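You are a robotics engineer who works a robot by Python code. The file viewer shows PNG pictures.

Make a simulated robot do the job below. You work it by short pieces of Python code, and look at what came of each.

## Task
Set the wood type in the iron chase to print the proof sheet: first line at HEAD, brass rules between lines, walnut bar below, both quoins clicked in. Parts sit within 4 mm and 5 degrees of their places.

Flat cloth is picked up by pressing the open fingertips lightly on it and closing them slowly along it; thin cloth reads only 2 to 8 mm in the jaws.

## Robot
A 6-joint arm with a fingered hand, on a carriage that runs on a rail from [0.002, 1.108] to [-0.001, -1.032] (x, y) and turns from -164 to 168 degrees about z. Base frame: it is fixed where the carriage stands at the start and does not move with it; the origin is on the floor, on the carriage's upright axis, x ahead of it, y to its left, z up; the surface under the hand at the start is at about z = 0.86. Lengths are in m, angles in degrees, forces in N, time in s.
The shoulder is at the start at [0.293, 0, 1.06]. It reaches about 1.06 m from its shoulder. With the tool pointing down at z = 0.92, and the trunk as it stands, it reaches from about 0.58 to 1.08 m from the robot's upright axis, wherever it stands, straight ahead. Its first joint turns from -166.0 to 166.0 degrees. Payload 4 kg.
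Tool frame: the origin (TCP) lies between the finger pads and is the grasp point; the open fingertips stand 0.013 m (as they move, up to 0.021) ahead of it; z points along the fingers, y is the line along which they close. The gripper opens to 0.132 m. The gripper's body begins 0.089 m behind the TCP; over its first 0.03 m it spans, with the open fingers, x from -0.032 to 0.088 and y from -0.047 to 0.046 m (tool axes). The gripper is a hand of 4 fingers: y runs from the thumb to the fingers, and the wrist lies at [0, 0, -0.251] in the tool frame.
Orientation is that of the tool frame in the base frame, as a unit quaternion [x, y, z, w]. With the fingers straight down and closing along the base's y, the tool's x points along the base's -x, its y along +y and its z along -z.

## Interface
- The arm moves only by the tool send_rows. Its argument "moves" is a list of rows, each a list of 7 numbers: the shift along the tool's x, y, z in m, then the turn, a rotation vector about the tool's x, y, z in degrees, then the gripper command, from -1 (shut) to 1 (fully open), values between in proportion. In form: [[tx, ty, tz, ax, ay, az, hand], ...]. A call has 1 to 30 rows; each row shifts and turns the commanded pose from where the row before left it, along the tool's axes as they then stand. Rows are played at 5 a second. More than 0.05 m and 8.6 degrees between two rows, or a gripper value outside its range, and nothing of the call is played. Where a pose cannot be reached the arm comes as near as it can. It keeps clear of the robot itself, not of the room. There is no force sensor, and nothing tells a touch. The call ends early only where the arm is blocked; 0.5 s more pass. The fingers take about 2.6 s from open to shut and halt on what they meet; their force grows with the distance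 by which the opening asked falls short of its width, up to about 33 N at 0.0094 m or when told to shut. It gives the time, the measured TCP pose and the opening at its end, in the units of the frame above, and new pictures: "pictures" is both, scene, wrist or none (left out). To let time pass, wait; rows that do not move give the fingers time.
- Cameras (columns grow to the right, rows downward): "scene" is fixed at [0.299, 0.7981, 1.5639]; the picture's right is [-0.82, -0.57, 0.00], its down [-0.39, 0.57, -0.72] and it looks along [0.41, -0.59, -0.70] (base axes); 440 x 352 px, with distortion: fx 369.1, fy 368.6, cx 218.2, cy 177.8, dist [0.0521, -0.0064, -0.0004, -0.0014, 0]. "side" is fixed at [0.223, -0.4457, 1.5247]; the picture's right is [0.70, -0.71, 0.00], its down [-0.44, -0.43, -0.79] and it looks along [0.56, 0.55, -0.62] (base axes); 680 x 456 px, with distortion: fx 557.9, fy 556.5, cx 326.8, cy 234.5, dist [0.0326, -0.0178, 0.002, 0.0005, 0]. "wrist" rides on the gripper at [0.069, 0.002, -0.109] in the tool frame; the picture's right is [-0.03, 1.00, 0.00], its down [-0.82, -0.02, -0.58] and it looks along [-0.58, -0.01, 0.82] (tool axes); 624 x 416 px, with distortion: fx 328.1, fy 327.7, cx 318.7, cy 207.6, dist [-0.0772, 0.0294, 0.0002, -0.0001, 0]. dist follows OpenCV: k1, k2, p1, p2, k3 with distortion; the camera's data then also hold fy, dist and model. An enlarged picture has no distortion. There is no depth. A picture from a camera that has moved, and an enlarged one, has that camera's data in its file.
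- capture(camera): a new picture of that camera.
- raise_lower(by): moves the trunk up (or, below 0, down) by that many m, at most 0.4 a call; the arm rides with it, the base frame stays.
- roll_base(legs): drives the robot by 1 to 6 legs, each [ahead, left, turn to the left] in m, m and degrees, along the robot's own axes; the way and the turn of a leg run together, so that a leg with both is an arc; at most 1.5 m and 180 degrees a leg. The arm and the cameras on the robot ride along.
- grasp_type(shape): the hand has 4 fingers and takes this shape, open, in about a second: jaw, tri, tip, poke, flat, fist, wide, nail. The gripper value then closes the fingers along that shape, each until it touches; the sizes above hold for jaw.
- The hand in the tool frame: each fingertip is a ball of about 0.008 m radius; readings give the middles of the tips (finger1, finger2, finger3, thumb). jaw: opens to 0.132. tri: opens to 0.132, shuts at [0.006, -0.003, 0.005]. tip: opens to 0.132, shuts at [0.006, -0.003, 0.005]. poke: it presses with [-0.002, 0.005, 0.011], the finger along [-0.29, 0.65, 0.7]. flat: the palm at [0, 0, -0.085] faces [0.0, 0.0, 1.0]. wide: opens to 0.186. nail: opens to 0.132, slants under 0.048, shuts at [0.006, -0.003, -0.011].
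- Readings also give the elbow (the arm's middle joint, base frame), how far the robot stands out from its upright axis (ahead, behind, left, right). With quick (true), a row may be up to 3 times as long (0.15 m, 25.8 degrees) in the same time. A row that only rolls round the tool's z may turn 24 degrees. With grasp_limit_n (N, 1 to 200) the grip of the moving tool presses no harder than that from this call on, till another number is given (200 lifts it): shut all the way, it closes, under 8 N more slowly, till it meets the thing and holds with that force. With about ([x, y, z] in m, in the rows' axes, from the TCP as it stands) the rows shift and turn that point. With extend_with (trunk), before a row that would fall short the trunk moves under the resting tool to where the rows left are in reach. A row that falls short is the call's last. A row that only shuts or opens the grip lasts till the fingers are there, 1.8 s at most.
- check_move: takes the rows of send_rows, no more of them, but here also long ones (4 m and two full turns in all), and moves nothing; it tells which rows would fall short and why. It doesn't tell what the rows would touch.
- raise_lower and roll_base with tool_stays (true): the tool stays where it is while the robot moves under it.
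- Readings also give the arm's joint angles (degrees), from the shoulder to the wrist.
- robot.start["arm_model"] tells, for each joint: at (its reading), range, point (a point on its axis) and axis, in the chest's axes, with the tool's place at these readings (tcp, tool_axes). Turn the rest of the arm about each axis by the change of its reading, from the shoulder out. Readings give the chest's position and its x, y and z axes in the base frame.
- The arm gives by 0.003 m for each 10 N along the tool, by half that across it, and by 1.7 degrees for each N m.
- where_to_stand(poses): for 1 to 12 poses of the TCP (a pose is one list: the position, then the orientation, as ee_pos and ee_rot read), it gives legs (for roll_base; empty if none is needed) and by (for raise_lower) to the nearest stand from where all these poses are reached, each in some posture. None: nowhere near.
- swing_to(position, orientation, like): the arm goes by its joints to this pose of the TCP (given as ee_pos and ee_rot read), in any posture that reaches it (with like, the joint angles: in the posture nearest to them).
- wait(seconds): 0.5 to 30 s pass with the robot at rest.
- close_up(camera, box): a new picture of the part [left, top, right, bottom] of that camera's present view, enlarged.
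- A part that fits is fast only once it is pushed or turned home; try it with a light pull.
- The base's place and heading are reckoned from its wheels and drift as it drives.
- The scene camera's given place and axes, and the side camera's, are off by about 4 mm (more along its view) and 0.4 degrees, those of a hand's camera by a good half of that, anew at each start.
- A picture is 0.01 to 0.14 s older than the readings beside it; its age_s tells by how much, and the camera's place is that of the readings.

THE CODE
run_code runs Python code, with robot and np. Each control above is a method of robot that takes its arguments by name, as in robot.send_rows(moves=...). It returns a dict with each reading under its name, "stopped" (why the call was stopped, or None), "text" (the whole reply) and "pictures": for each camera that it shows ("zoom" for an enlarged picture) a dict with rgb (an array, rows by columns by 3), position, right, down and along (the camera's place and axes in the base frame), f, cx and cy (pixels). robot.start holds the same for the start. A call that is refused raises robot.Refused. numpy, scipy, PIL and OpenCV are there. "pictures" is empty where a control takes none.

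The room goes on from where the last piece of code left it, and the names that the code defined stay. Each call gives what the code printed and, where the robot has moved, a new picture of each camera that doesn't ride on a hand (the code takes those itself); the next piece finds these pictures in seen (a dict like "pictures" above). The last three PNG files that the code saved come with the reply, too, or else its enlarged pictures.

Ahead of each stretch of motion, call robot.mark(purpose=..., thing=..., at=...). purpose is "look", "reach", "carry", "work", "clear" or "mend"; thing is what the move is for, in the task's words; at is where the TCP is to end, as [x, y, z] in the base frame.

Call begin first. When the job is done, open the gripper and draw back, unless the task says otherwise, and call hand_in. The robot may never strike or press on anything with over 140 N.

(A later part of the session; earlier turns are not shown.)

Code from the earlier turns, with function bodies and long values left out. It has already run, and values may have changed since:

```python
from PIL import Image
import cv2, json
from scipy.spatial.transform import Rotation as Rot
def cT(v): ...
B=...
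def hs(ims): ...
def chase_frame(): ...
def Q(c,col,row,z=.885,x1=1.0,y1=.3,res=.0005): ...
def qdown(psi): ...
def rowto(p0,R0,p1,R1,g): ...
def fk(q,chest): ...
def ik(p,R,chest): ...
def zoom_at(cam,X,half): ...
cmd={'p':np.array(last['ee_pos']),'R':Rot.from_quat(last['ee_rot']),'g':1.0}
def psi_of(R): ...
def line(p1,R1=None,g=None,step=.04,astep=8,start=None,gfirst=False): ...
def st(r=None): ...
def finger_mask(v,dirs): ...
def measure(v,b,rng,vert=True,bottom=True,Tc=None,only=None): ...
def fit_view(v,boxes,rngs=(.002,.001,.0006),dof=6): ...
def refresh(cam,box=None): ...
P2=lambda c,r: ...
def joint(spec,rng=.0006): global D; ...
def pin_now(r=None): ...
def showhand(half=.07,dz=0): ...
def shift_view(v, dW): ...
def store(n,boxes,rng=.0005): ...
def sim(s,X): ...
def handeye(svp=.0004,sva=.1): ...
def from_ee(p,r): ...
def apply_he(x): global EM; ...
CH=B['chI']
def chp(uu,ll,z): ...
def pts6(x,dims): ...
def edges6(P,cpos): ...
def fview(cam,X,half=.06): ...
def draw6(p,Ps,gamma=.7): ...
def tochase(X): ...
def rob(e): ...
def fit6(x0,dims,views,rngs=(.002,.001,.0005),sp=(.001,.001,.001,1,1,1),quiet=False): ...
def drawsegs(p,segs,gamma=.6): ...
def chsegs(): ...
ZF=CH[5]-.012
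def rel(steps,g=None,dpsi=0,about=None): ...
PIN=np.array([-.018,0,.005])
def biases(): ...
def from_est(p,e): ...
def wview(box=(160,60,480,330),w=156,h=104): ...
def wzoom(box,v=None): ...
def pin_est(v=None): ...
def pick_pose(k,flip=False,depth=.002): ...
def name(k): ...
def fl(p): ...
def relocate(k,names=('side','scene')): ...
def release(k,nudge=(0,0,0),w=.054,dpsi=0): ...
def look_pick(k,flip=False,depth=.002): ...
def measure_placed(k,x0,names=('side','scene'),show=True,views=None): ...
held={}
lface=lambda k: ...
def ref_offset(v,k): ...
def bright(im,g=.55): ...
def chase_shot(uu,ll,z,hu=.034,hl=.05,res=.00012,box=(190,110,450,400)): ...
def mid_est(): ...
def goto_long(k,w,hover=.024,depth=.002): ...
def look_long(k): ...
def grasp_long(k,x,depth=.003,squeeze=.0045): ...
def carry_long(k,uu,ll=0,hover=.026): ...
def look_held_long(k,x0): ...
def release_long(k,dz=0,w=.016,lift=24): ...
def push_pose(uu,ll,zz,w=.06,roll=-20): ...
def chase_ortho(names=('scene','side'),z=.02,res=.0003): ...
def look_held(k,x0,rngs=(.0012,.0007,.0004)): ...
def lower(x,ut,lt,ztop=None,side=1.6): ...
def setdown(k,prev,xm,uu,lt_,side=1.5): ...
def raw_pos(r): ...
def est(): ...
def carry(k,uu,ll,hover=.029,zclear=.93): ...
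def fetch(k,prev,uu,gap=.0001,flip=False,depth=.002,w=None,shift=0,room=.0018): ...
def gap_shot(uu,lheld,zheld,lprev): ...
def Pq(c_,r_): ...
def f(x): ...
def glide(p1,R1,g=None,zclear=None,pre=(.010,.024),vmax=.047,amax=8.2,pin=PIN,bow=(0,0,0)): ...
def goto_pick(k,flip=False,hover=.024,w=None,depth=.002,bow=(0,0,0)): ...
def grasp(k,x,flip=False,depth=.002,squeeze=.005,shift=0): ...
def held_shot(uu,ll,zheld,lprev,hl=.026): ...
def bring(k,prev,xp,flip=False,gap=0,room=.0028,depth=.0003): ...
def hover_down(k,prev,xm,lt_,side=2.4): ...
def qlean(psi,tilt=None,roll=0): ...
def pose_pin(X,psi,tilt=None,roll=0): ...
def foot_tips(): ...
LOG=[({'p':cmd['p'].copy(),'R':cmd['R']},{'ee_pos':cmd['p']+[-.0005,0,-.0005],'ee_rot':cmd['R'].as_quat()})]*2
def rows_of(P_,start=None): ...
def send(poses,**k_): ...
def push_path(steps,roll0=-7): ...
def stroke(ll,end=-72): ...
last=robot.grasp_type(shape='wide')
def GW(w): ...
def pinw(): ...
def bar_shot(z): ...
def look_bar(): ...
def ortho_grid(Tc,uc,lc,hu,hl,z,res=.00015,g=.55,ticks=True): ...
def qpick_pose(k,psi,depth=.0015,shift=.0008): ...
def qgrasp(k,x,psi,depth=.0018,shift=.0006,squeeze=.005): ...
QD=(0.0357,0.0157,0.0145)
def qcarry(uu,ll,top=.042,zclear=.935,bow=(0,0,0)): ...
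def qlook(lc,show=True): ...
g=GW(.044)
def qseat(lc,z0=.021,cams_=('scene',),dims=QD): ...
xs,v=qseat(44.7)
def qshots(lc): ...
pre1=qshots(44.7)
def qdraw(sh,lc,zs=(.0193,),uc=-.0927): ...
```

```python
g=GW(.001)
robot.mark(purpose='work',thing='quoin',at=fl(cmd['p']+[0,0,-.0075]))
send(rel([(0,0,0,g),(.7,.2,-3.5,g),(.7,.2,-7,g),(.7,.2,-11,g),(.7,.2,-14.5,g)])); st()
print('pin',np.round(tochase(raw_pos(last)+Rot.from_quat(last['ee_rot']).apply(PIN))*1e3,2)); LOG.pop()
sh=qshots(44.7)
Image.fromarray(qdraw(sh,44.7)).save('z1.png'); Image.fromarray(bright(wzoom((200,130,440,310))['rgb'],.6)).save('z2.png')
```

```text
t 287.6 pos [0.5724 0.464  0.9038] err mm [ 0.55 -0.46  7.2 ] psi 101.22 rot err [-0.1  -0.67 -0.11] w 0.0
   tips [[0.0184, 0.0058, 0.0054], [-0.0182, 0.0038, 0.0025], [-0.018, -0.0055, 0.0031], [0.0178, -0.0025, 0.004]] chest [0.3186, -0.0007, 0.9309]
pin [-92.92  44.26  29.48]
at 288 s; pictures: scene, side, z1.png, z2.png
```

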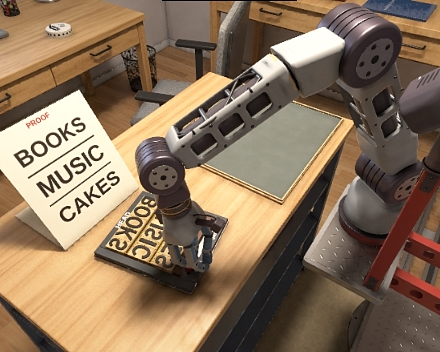

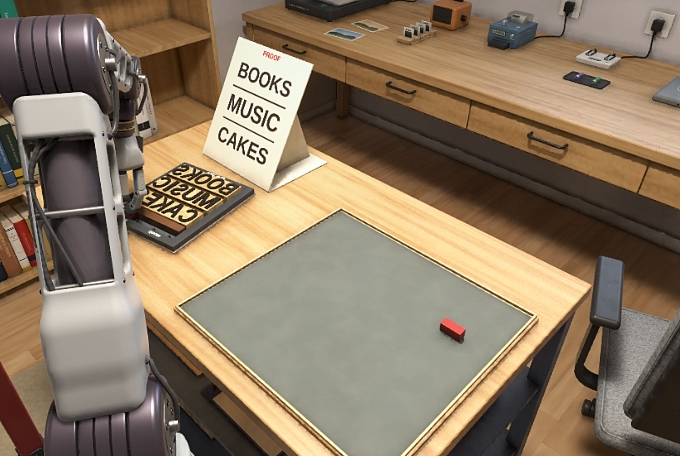

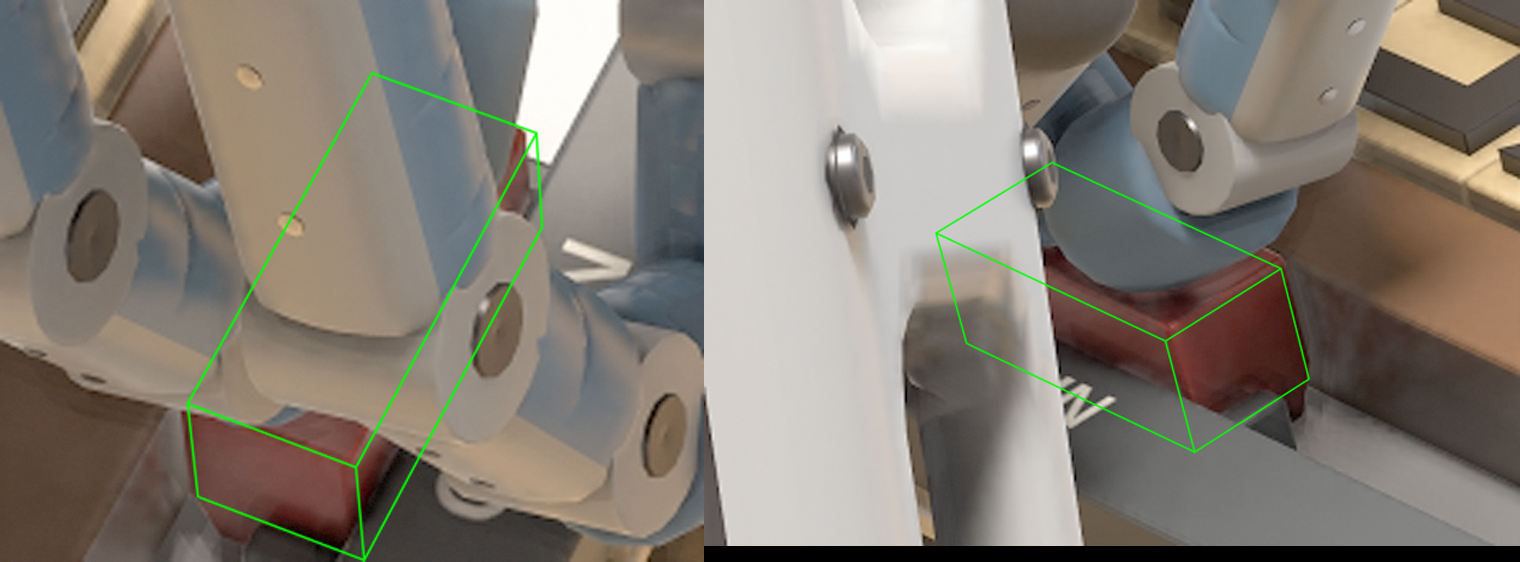

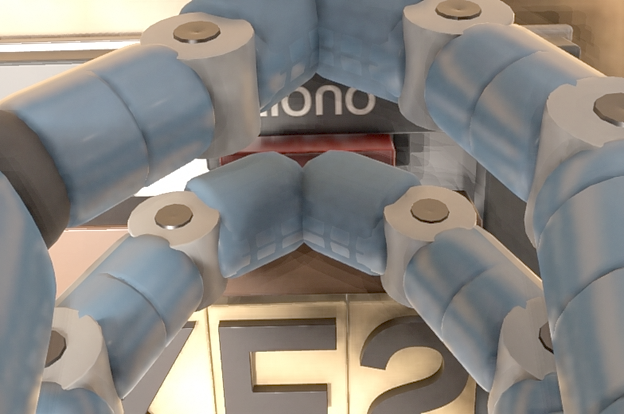

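```python
sh20=sh
robot.mark(purpose='work',thing='quoin',at=fl(raw_pos(last)-[0,0,.001]))
send(rel([(0,0,-2.5),(0,0,-5)])); st()
print('pin',np.round(tochase(raw_pos(last)+Rot.from_quat(last['ee_rot']).apply(PIN))*1e3,2)); LOG.pop()
sh=qshots(44.7)
Image.fromarray(qdraw(sh,44.7)).save('z1.png')
def crop3(shs,n,box,s=3,g=.5): return hs([cv2.resize(bright(q[n]['rgb'][box[1]:box[3],box[0]:box[2]],g),None,fx=s,fy=s,interpolation=cv2.INTER_CUBIC) for q in shs])
Image.fromarray(crop3([pre1,sh20,sh],'side',(350,190,530,400),2.8)).save('z2.png')
```

```text
t 288.2 pos [0.5723 0.4641 0.9034] err mm [ 0.45 -0.36 11.8 ] psi 101.21 rot err [-0.08 -0.91 -0.09] w 0.0
   tips [[0.0184, 0.0058, 0.0054], [-0.0182, 0.0038, 0.0025], [-0.018, -0.0055, 0.0031], [0.0178, -0.0025, 0.004]] chest [0.3185, -0.0008, 0.931]
pin [-92.88  44.36  29.09]
at 288 s; pictures: scene, side, z1.png, z2.png
```

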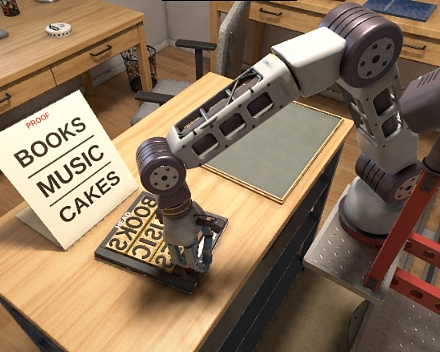

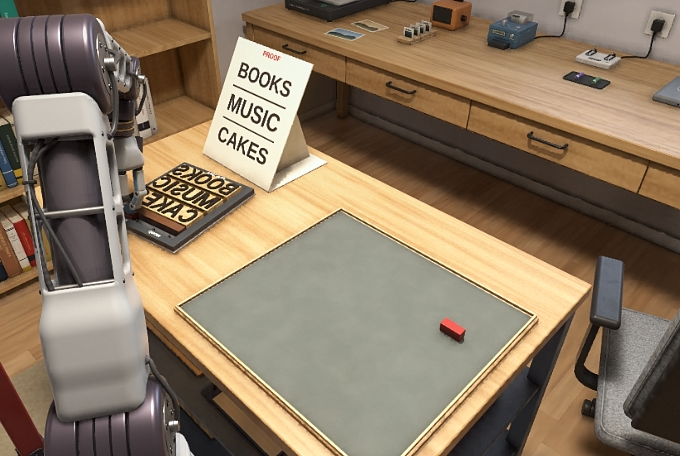

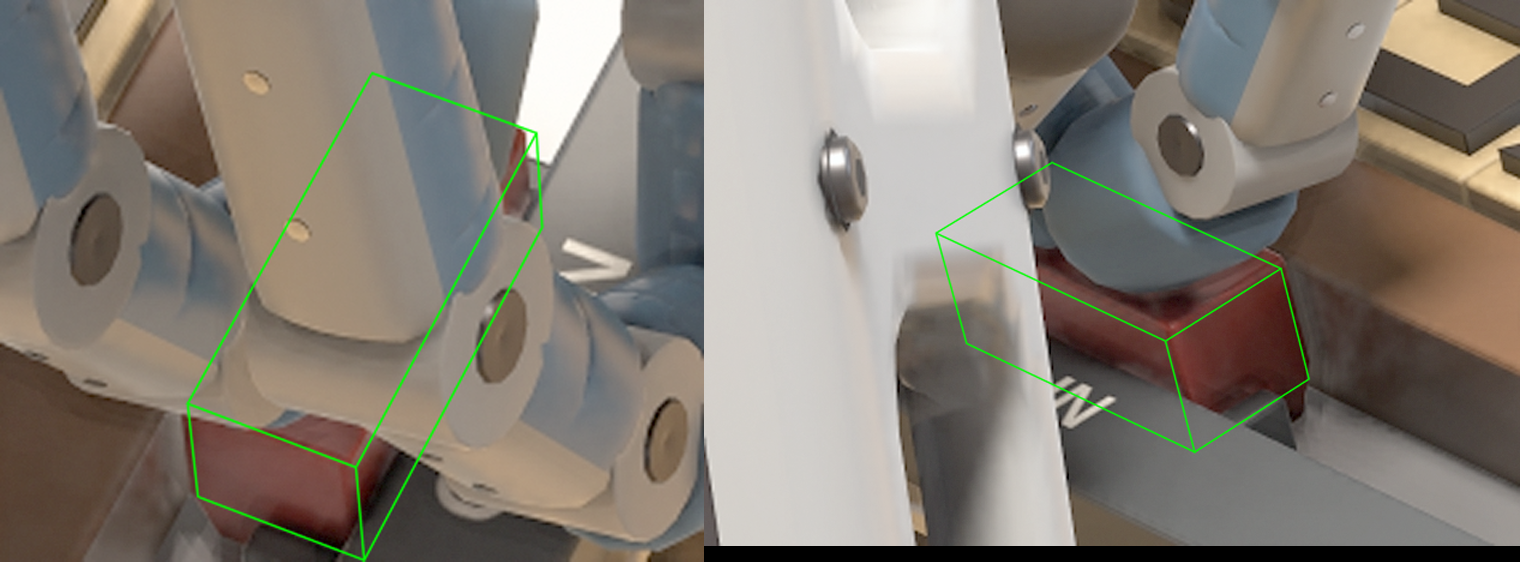

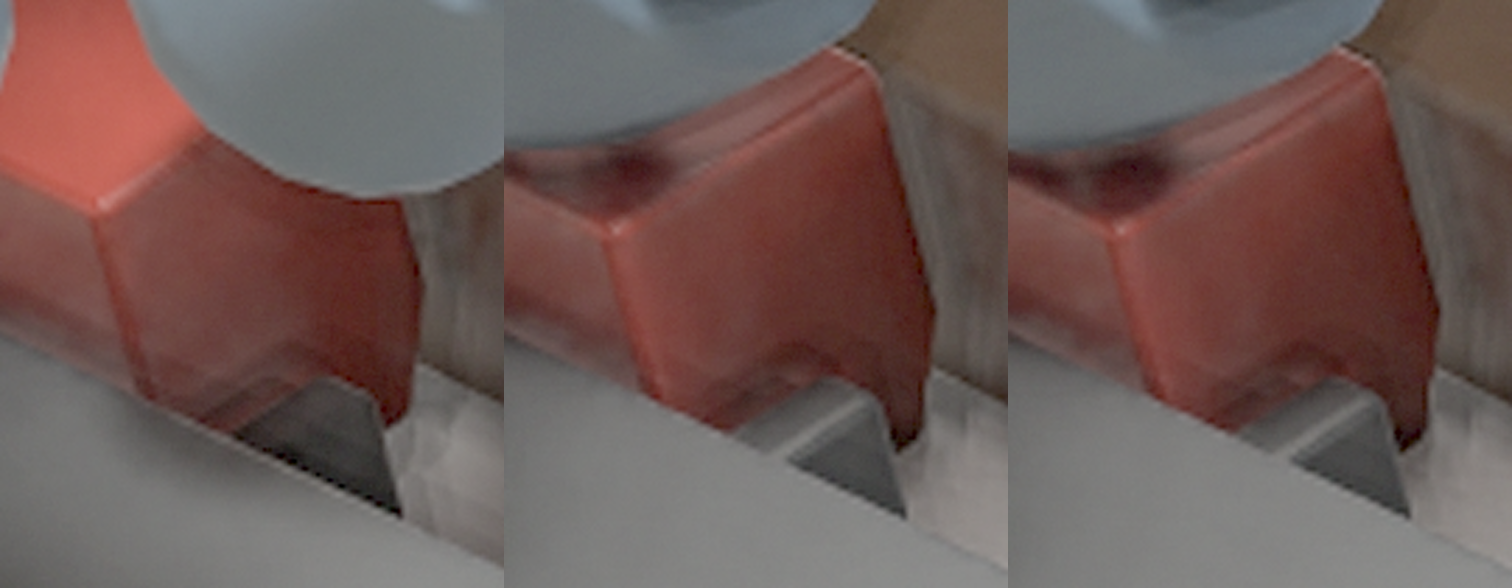

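```python
sh36=sh
g0=cmd['g']; g=GW(.043)
robot.mark(purpose='reach',thing='quoin',at=fl(cmd['p']+[0,0,.003]))
send(rel([(0,0,9,g0),(-.3,0,16,g0),(-.7,.2,17,g),(-.7,.2,17,g),(-.7,.2,17,g),(-.7,.2,17,g),(-.7,.2,14,g),(-.7,.2,7,g),(-.7,.2,2.8,g)])); st()
print('pin',np.round(tochase(pin_est())*1e3,2))
sh=qshots(44.7)
Image.fromarray(qdraw(sh,44.7)).save('z1.png'); Image.fromarray(bright(wzoom((200,130,440,310))['rgb'],.6)).save('z2.png')
```

```text
t 290.3 pos [0.573  0.4654 0.8951] err mm [1.88 0.89 0.7 ] psi 101.12 rot err [-0.05 -0.09  0.01] w 0.0419
   tips [[0.0183, 0.0293, 0.005], [-0.0179, 0.0305, 0.005], [-0.0179, -0.0293, 0.0043], [0.0185, -0.029, 0.0054]] chest [0.319, -0.0004, 0.9306]
pin [-92.71  44.81  20.85]
at 290 s; pictures: scene, side, z1.png, z2.png
```

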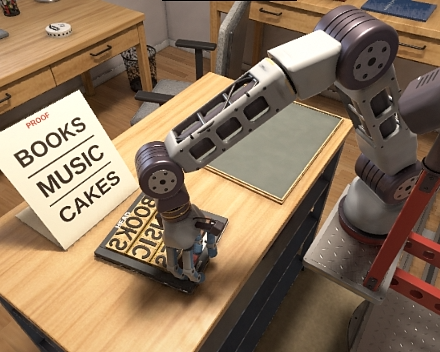

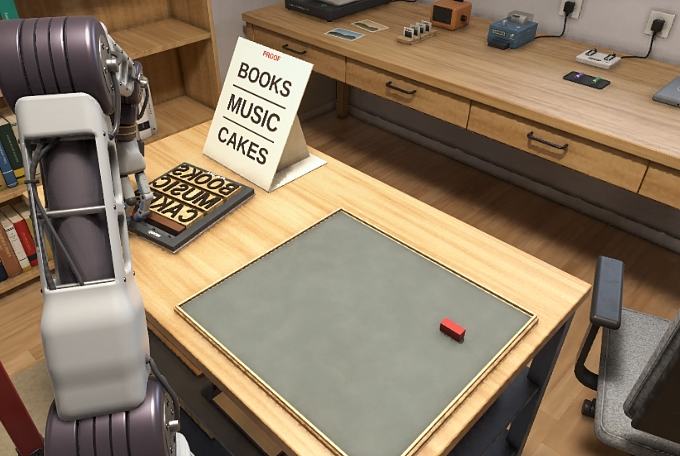

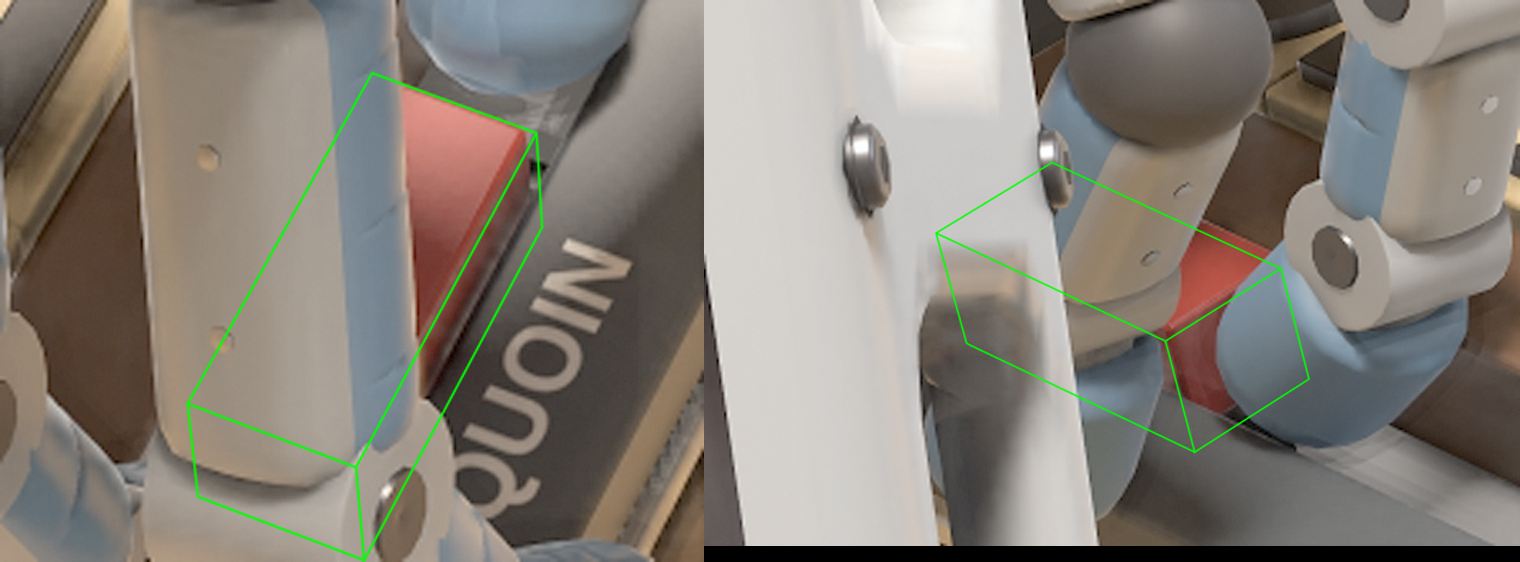

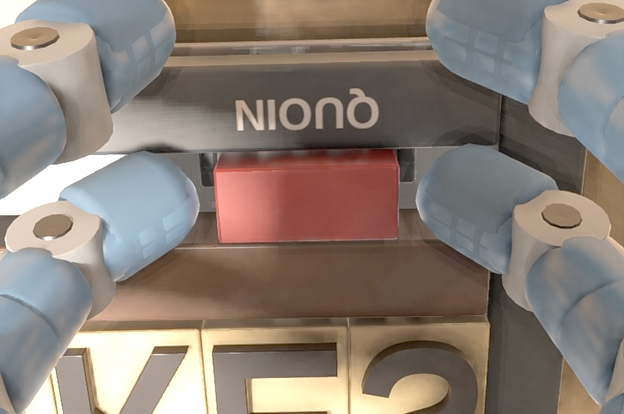

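```python
shA=sh; g=GW(.0307)
robot.mark(purpose='work',thing='quoin',at=fl(cmd['p']+[0,0,.005]))
send(rel([(0,0,0,g),(0,0,0,g)]),grasp_limit_n=4); st(); t=np.array(last['fingertips']); print('gap',(t[1,1]-t[2,1]-.016)*1e3)
wA=wzoom((200,130,440,310))
send(rel([(0,0,2.5),(0,0,5)])); st(); t=np.array(last['fingertips']); print('gap',(t[1,1]-t[2,1]-.016)*1e3)
print('pin',np.round(tochase(pin_est())*1e3,2))
sh=qshots(44.7)
Image.fromarray(qdraw(sh,44.7)).save('z1.png'); Image.fromarray(hs([bright(wA['rgb'],.6),bright(wzoom((200,130,440,310))['rgb'],.6)])).save('z2.png')
```

```text
t 291.6 pos [0.5741 0.4639 0.8974] err mm [ 2.98 -0.61  3.  ] psi 101.36 rot err [ 0.1 -0.2 -0.2] w 0.03
   tips [[0.0181, 0.0232, 0.005], [-0.018, 0.0252, 0.0056], [-0.0179, -0.0247, 0.0063], [0.0182, -0.0232, 0.0047]] chest [0.319, -0.0004, 0.9307]
gap 33.9
t 292.4 pos [0.5733 0.4654 0.9013] err mm [2.18 0.89 1.9 ] psi 101.46 rot err [ 0.   -0.21 -0.33] w 0.03
   tips [[0.0181, 0.0232, 0.005], [-0.0174, 0.0241, 0.0045], [-0.0169, -0.0241, 0.0047], [0.0182, -0.0232, 0.0047]] chest [0.319, -0.0004, 0.9307]
gap 32.2
pin [-92.48  44.73  26.3 ]
at 292 s; pictures: scene, side, z1.png, z2.png
```

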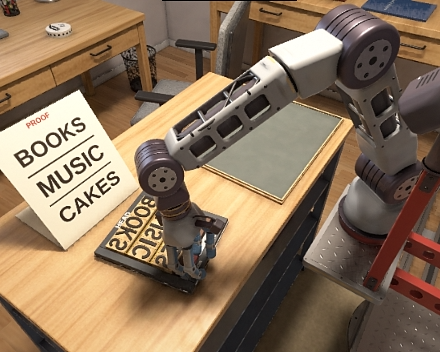

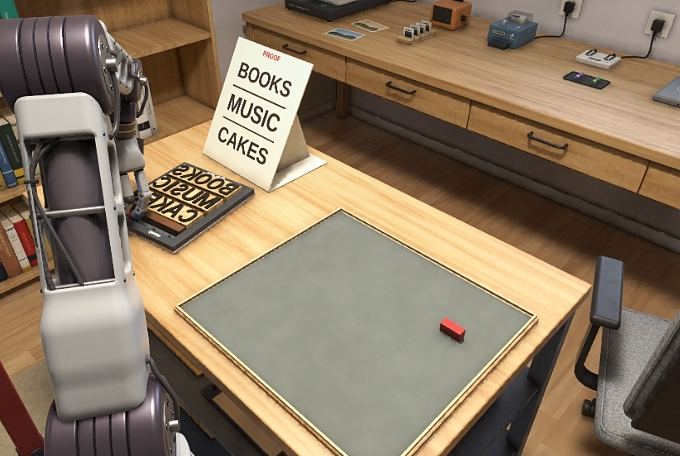

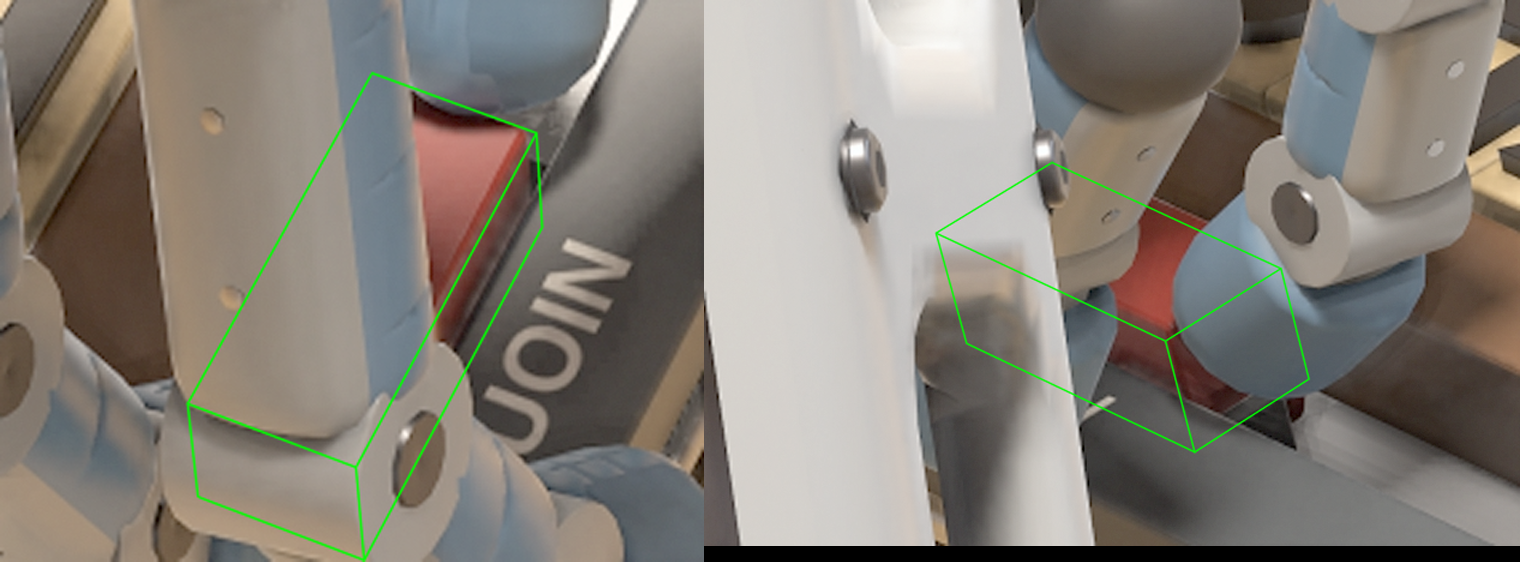

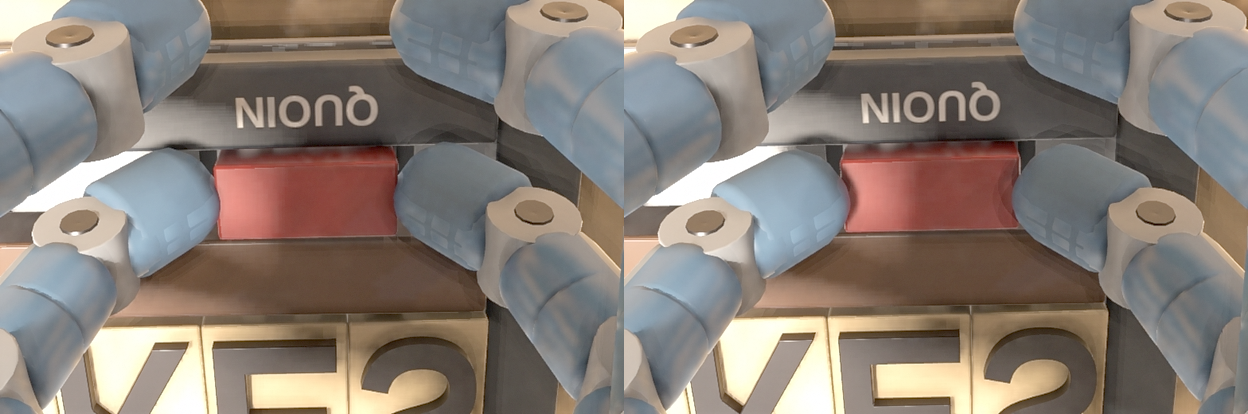

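```python
LOG.pop(-2)
psi2=B['q2'][2]+90
X=qpick_pose('q2',psi2); bp,br=biases()
p,R=pose_pin(X+[0,0,.026]-bp,psi2); R=Rot.from_rotvec(-br)*R
P_=glide(p,R,g=GW(.048),zclear=.932,pre=(.008,.022))
P_=[(a,b,GW(.048)) for a,b,_ in P_]
print(len(P_),robot.check_move(moves=rows_of(P_))['text'][:30])
robot.mark(purpose='reach',thing='quoin',at=fl(p-[0,0,.026]))
send(P_,grasp_limit_n=200); st()
b=B['q2']; v=wview((190,110,450,300))
xp=fit6(np.r_[b[:2],b[5],b[2],0,0],QD,[v],rngs=(.0018,.001,.0005),sp=(.002,.002,.0007,2,.2,.2)); print(xp,(xp[:3]-np.r_[b[:2],b[5]])*1e3)
Image.fromarray(draw6(wzoom((160,80,480,300)),[pts6(xp,QD)])).save('z1.png')
Image.fromarray(qdraw(qshots(44.7),44.7,(.02,),-.092)).save('z2.png')
```

```text
18 every row is in reach
fingerti
t 296.6 pos [ 0.7642 -0.1649  0.9205] err mm [ 1.02 -0.1   0.28] psi 90.26 rot err [0.12 0.01 0.  ] w 0.0473
   tips [[0.0175, 0.0316, 0.0051], [-0.0179, 0.0319, 0.0049], [-0.0183, -0.0319, 0.0047], [0.0178, -0.0319, 0.0051]] chest [0.319, -0.0004, 0.9307]
    wrist 93 med mm 0.06
[ 0.7809 -0.1648  0.8869  0.298  -0.007  -0.0143] [-0.5728 -0.3404 -0.4753]
at 297 s; pictures: scene, side, z1.png, z2.png
```

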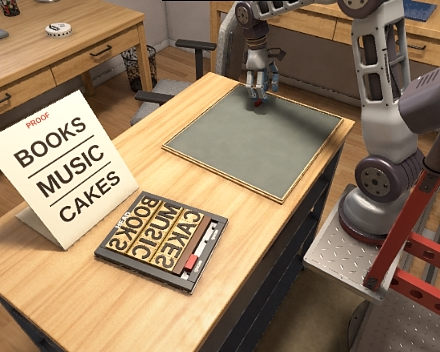

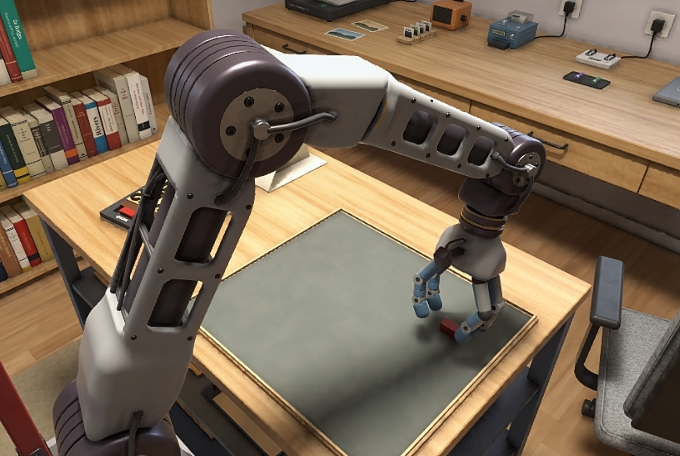

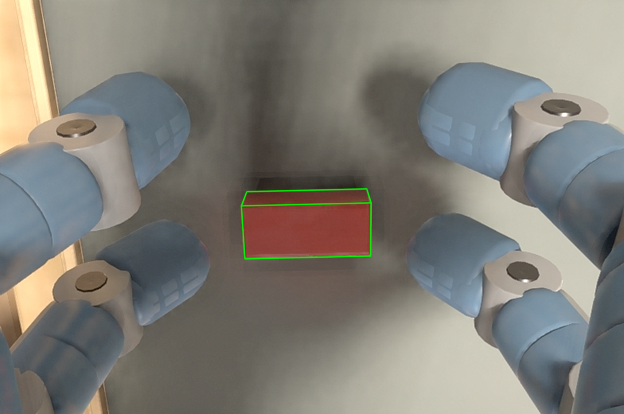

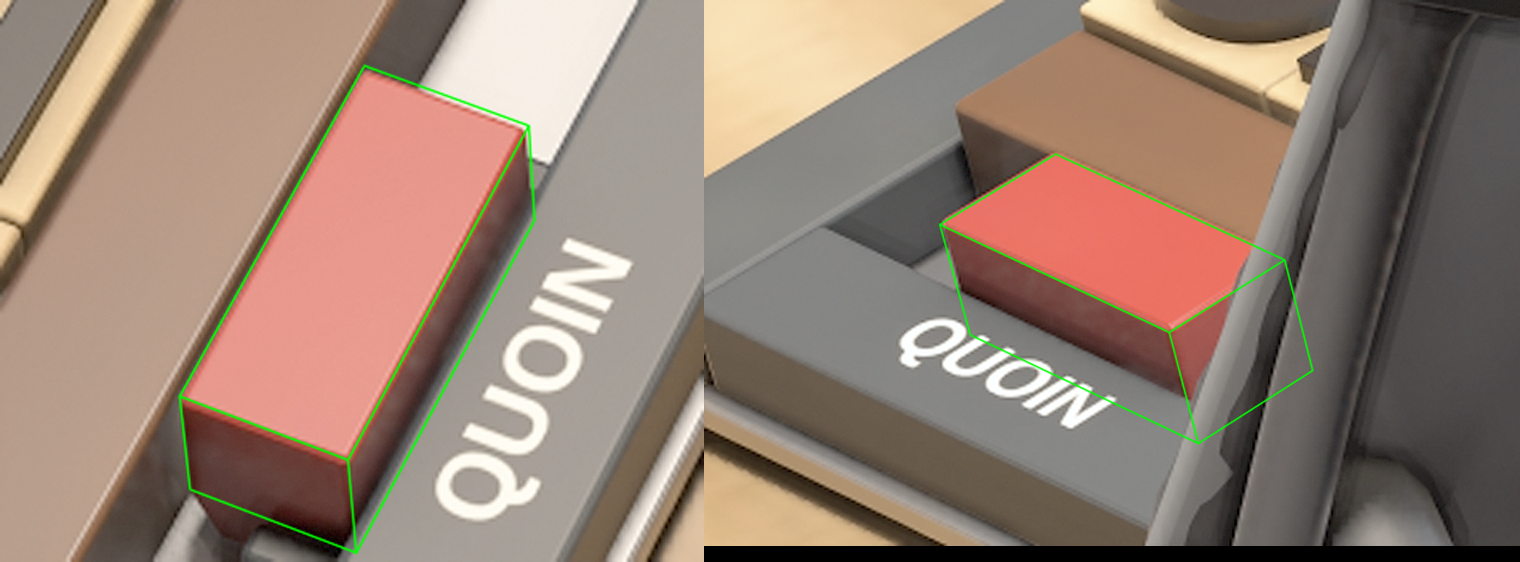

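```python
gap=qgrasp('q2',xp,xp[3]+90); assert .031<gap<.037
v=wview((190,130,450,310)); xh=fit6(xp,QD,[v],rngs=(.0015,.0008,.0004),sp=(.002,.002,.0007,2,1,1)); print(xh)
Re=Rot.from_quat(est()['ee_rot']); held['off']=Re.inv().apply(xh[:3]-pin_est()); print(held['off'])
assert np.abs(held['off']).max()<.003 and np.abs(xh[4:]).max()<3
qcarry(-.0923,-.0447)
xw,xf,v=qlook(-44.7)
```

```text
move mm [ -0.05  -0.11 -25.87] left over [-0.8  -0.58 -0.01] dpsi 0.07
t 298.7 pos [ 0.7655 -0.1644  0.8951] err mm [2.37 0.53 0.75] psi 90.27 rot err [ 0.21 -0.11  0.08] w 0.03
   tips [[0.018, 0.0219, 0.0038], [-0.018, 0.0249, 0.006], [-0.0182, -0.0257, 0.0053], [0.0184, -0.0212, 0.005]] chest [0.319, -0.0004, 0.9307]
pair gap mm 34.6
    wrist 68 med mm 0.05
[ 0.7821 -0.1642  0.886   0.2845  0.2323  1.0004]
[-0.0008  0.     -0.0008]
16 every row is in reach
fingertips at the last pose, as now be
t 302.4 pos [0.5892 0.3771 0.9158] err mm [0.71 0.53 0.75] psi 101.24 rot err [-0.01  0.08  0.12] w 0.0303
   tips [[0.0181, 0.0235, 0.0047], [-0.0173, 0.0244, 0.0053], [-0.0185, -0.0234, 0.0065], [0.0187, -0.0229, 0.0045]] chest [0.319, -0.0004, 0.9307]
    wrist 60 med mm 0.09
wrist [-92.75 -44.24  42.5 ] [-1.17  0.33 -0.83] expected [-92.58 -44.45  41.94] pin [-93.58 -44.49  41.35]

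scene [-92.75 -44.24  42.5 ] [-1.17  0.33 -0.83]
at 302 s; pictures: scene, side, z1.png, z2.png
```

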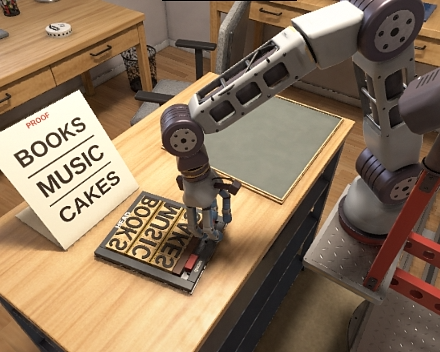

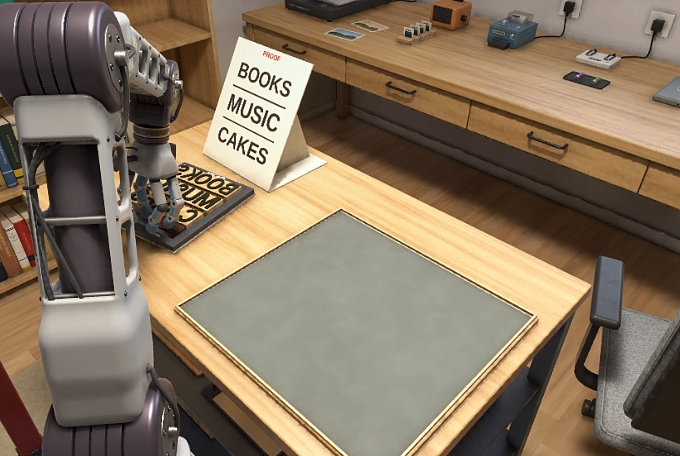

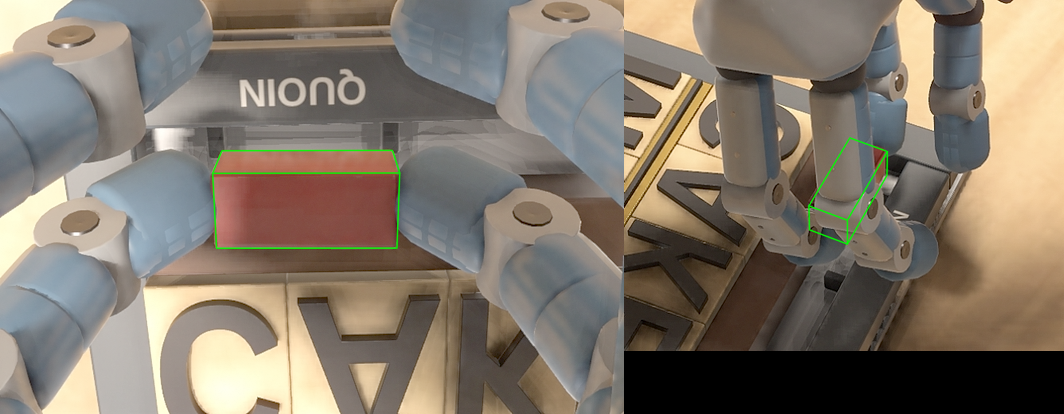

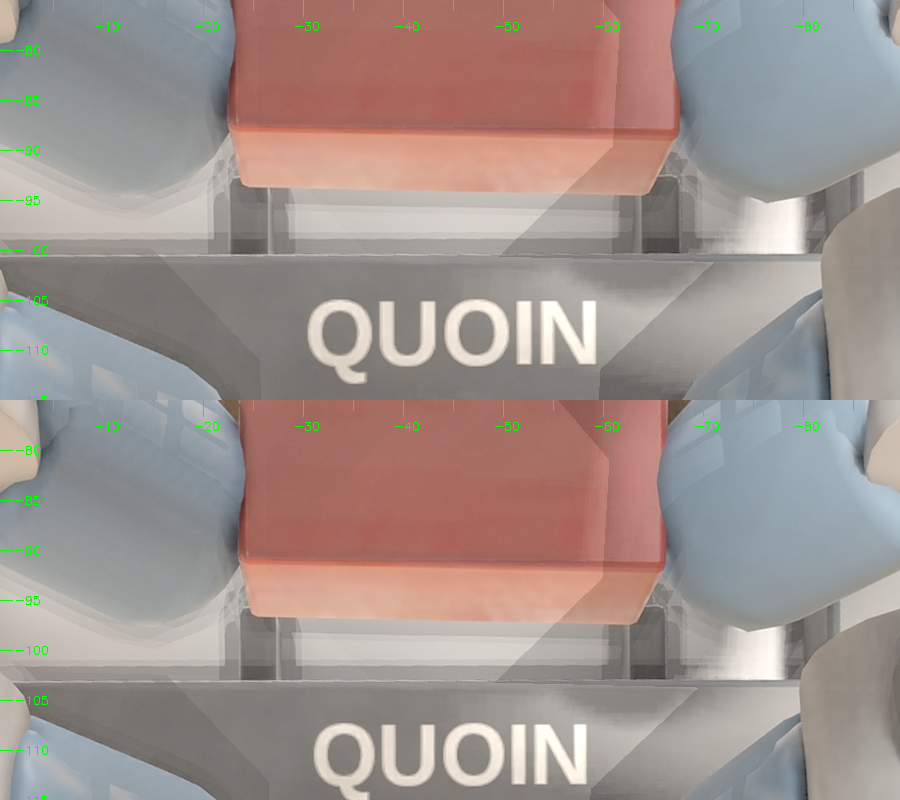

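```python
robot.mark(purpose='carry',thing='quoin',at=fl(cmd['p']+[0,0,-.019]))
send(rel([(0,-.95,-7),(0,-.95,-12.3)],dpsi=1.0)); st()
xw,xf,v=qlook(-44.7)
```

```text
t 303.3 pos [0.5904 0.3758 0.9029] err mm [1.67 0.44 0.15] psi 102.03 rot err [-0.17  0.07  0.3 ] w 0.0309
   tips [[0.0181, 0.0235, 0.0047], [-0.0173, 0.0244, 0.0053], [-0.0179, -0.0229, 0.0052], [0.0187, -0.0229, 0.0045]] chest [0.319, -0.0004, 0.9307]
    wrist 62 med mm 0.02
wrist [-92.19 -44.89  29.13] [ 1.07 -0.16  0.07] expected [-92.17 -45.61  28.87] pin [-93.17 -45.67  28.28]

scene [-92.19 -44.89  29.13] [ 1.07 -0.16  0.07]
at 303 s; pictures: scene, side, z1.png, z2.png
```

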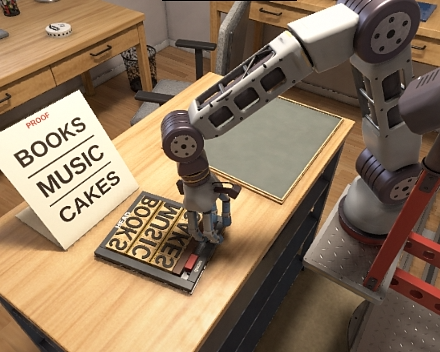

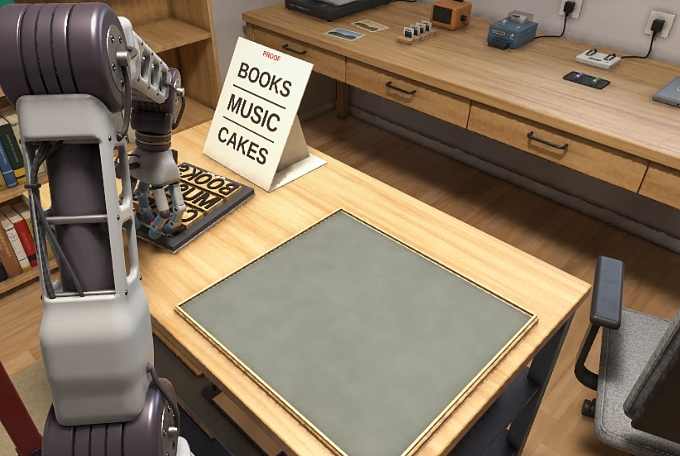

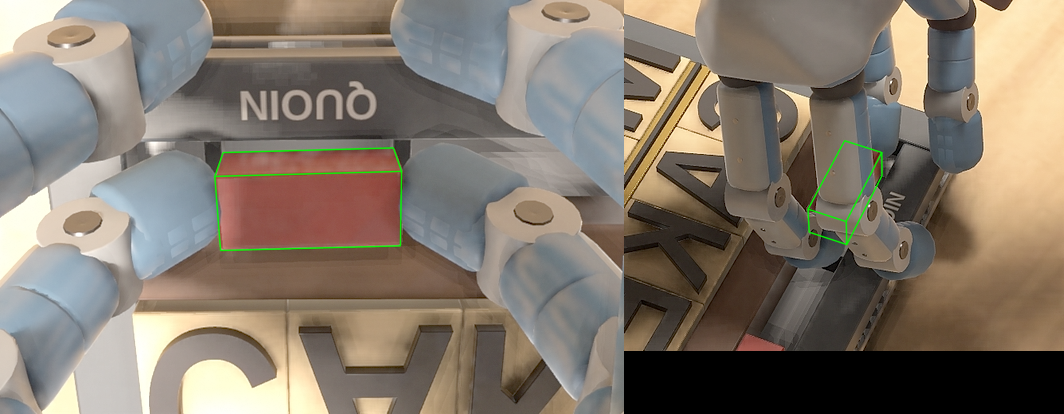

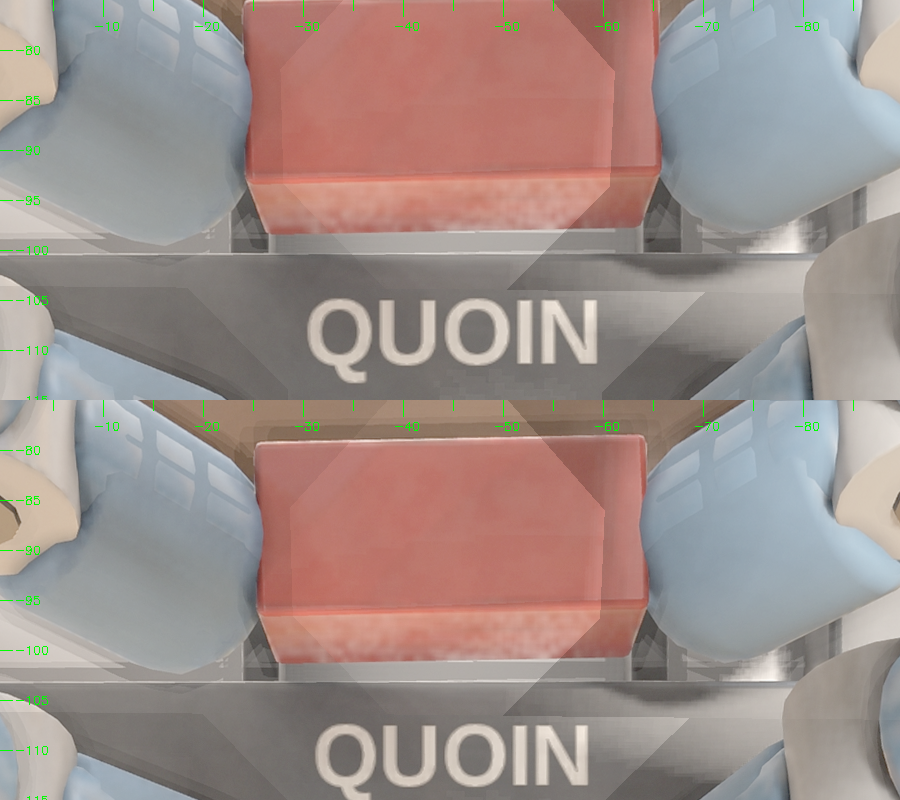

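```python
robot.mark(purpose='carry',thing='quoin',at=fl(cmd['p']+[0,0,-.006]))
send(rel([(-.3,-.35,-2),(-.3,-.35,-6)],dpsi=-.8)); st()
xw,xf,v=qlook(-44.7)
```

```text
t 304.3 pos [0.5903 0.3758 0.898 ] err mm [1.84 0.62 1.25] psi 101.69 rot err [-0.    0.08 -0.14] w 0.0302
   tips [[0.0181, 0.0235, 0.0047], [-0.0182, 0.0245, 0.0049], [-0.0181, -0.0236, 0.0044], [0.0187, -0.0229, 0.0045]] chest [0.319, -0.0004, 0.9307]
    wrist 65 med mm 0.02
wrist [-92.27 -45.64  23.52] [ 0.17  0.03 -0.58] expected [-92.47 -45.92  23.49] pin [-93.47 -45.96  22.9 ]

scene [-92.27 -45.64  23.52] [ 0.17  0.03 -0.58]
at 304 s; pictures: scene, side, z1.png, z2.png
```

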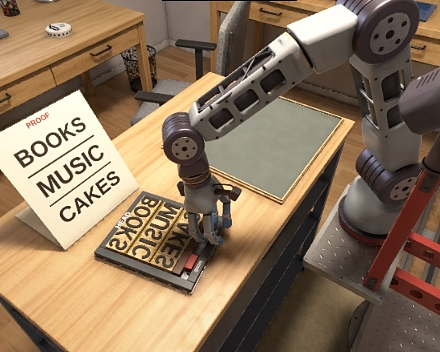

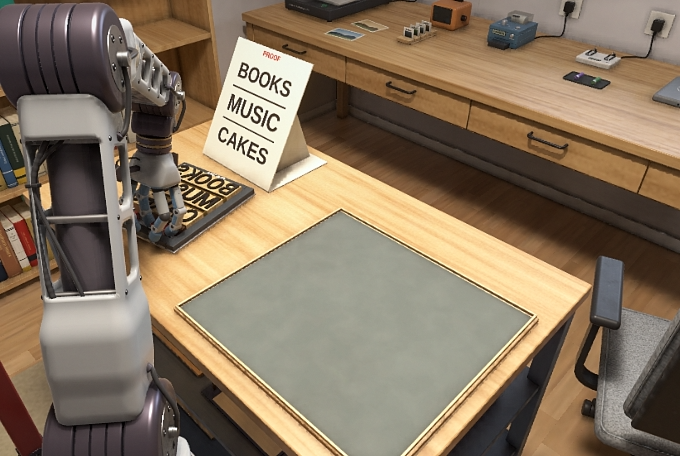

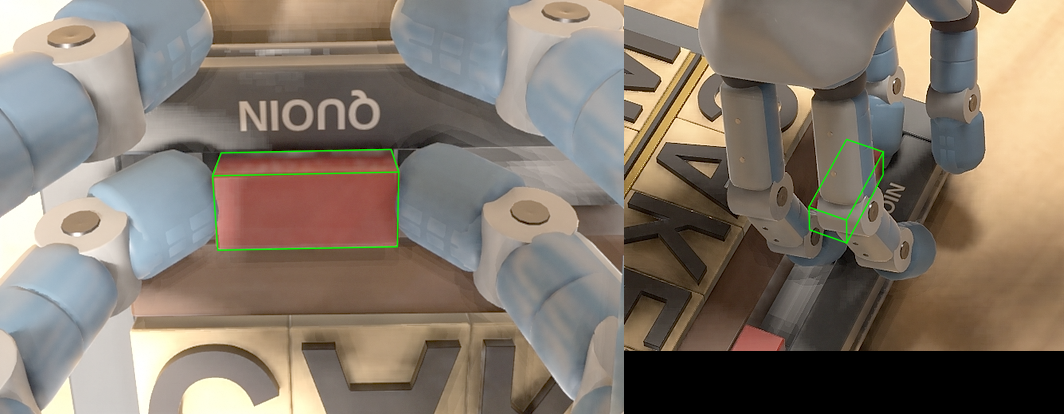

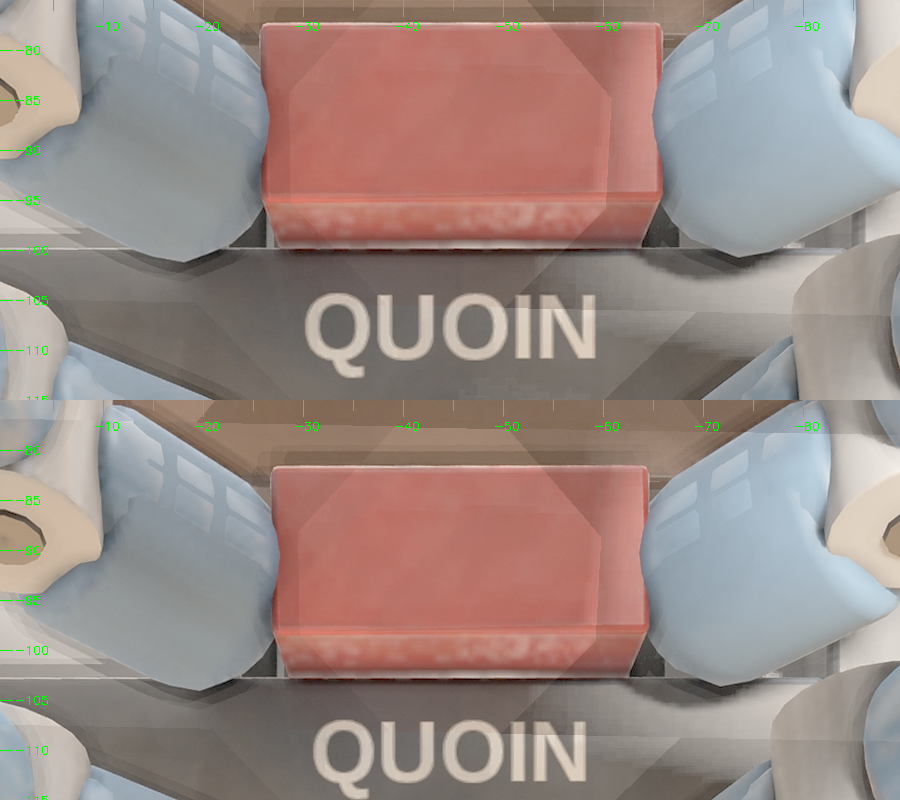

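```python
g=GW(.044)
robot.mark(purpose='reach',thing='quoin',at=fl(cmd['p']+[0,0,.015]))
send(rel([(0,.5,0,g),(0,.5,0,g),(0,.5,8,g),(0,.5,15,g)])); st()
xs,v=qseat(-44.9,cams_=('side','scene'))
pre2=qshots(-44.7); Image.fromarray(qdraw(pre2,-44.7,(.02,),-.092)).save('z3.png')
```

```text
t 305.9 pos [0.5893 0.376  0.9129] err mm [0.94 0.33 1.15] psi 101.69 rot err [-0.    0.08 -0.14] w 0.0437
   tips [[0.0184, 0.0307, 0.005], [-0.018, 0.0301, 0.0055], [-0.0183, -0.0306, 0.0054], [0.0181, -0.0299, 0.0051]] chest [0.319, -0.0004, 0.9307]
    wrist 93 med mm 0.08    side 16 med mm 0.2    scene 2 med mm 0.47
[-92.25 -45.53  21.53] [-0.07 -0.31 -0.12]
    wrist 93 med mm 0.08    side 18 med mm 0.32    scene 1 med mm 0.74
[-92.33 -45.47  21.56] [ 0.26 -0.28 -3.08]
    wrist 90 med mm 0.11    side 17 med mm 0.13    scene 2 med mm 0.31
[-92.07 -45.47  21.83] [ 1.48 -0.22 -0.77]
pin [-94.03 -45.38  38.27]
at 306 s; pictures: scene, side, z1.png, z2.png, z3.png
```

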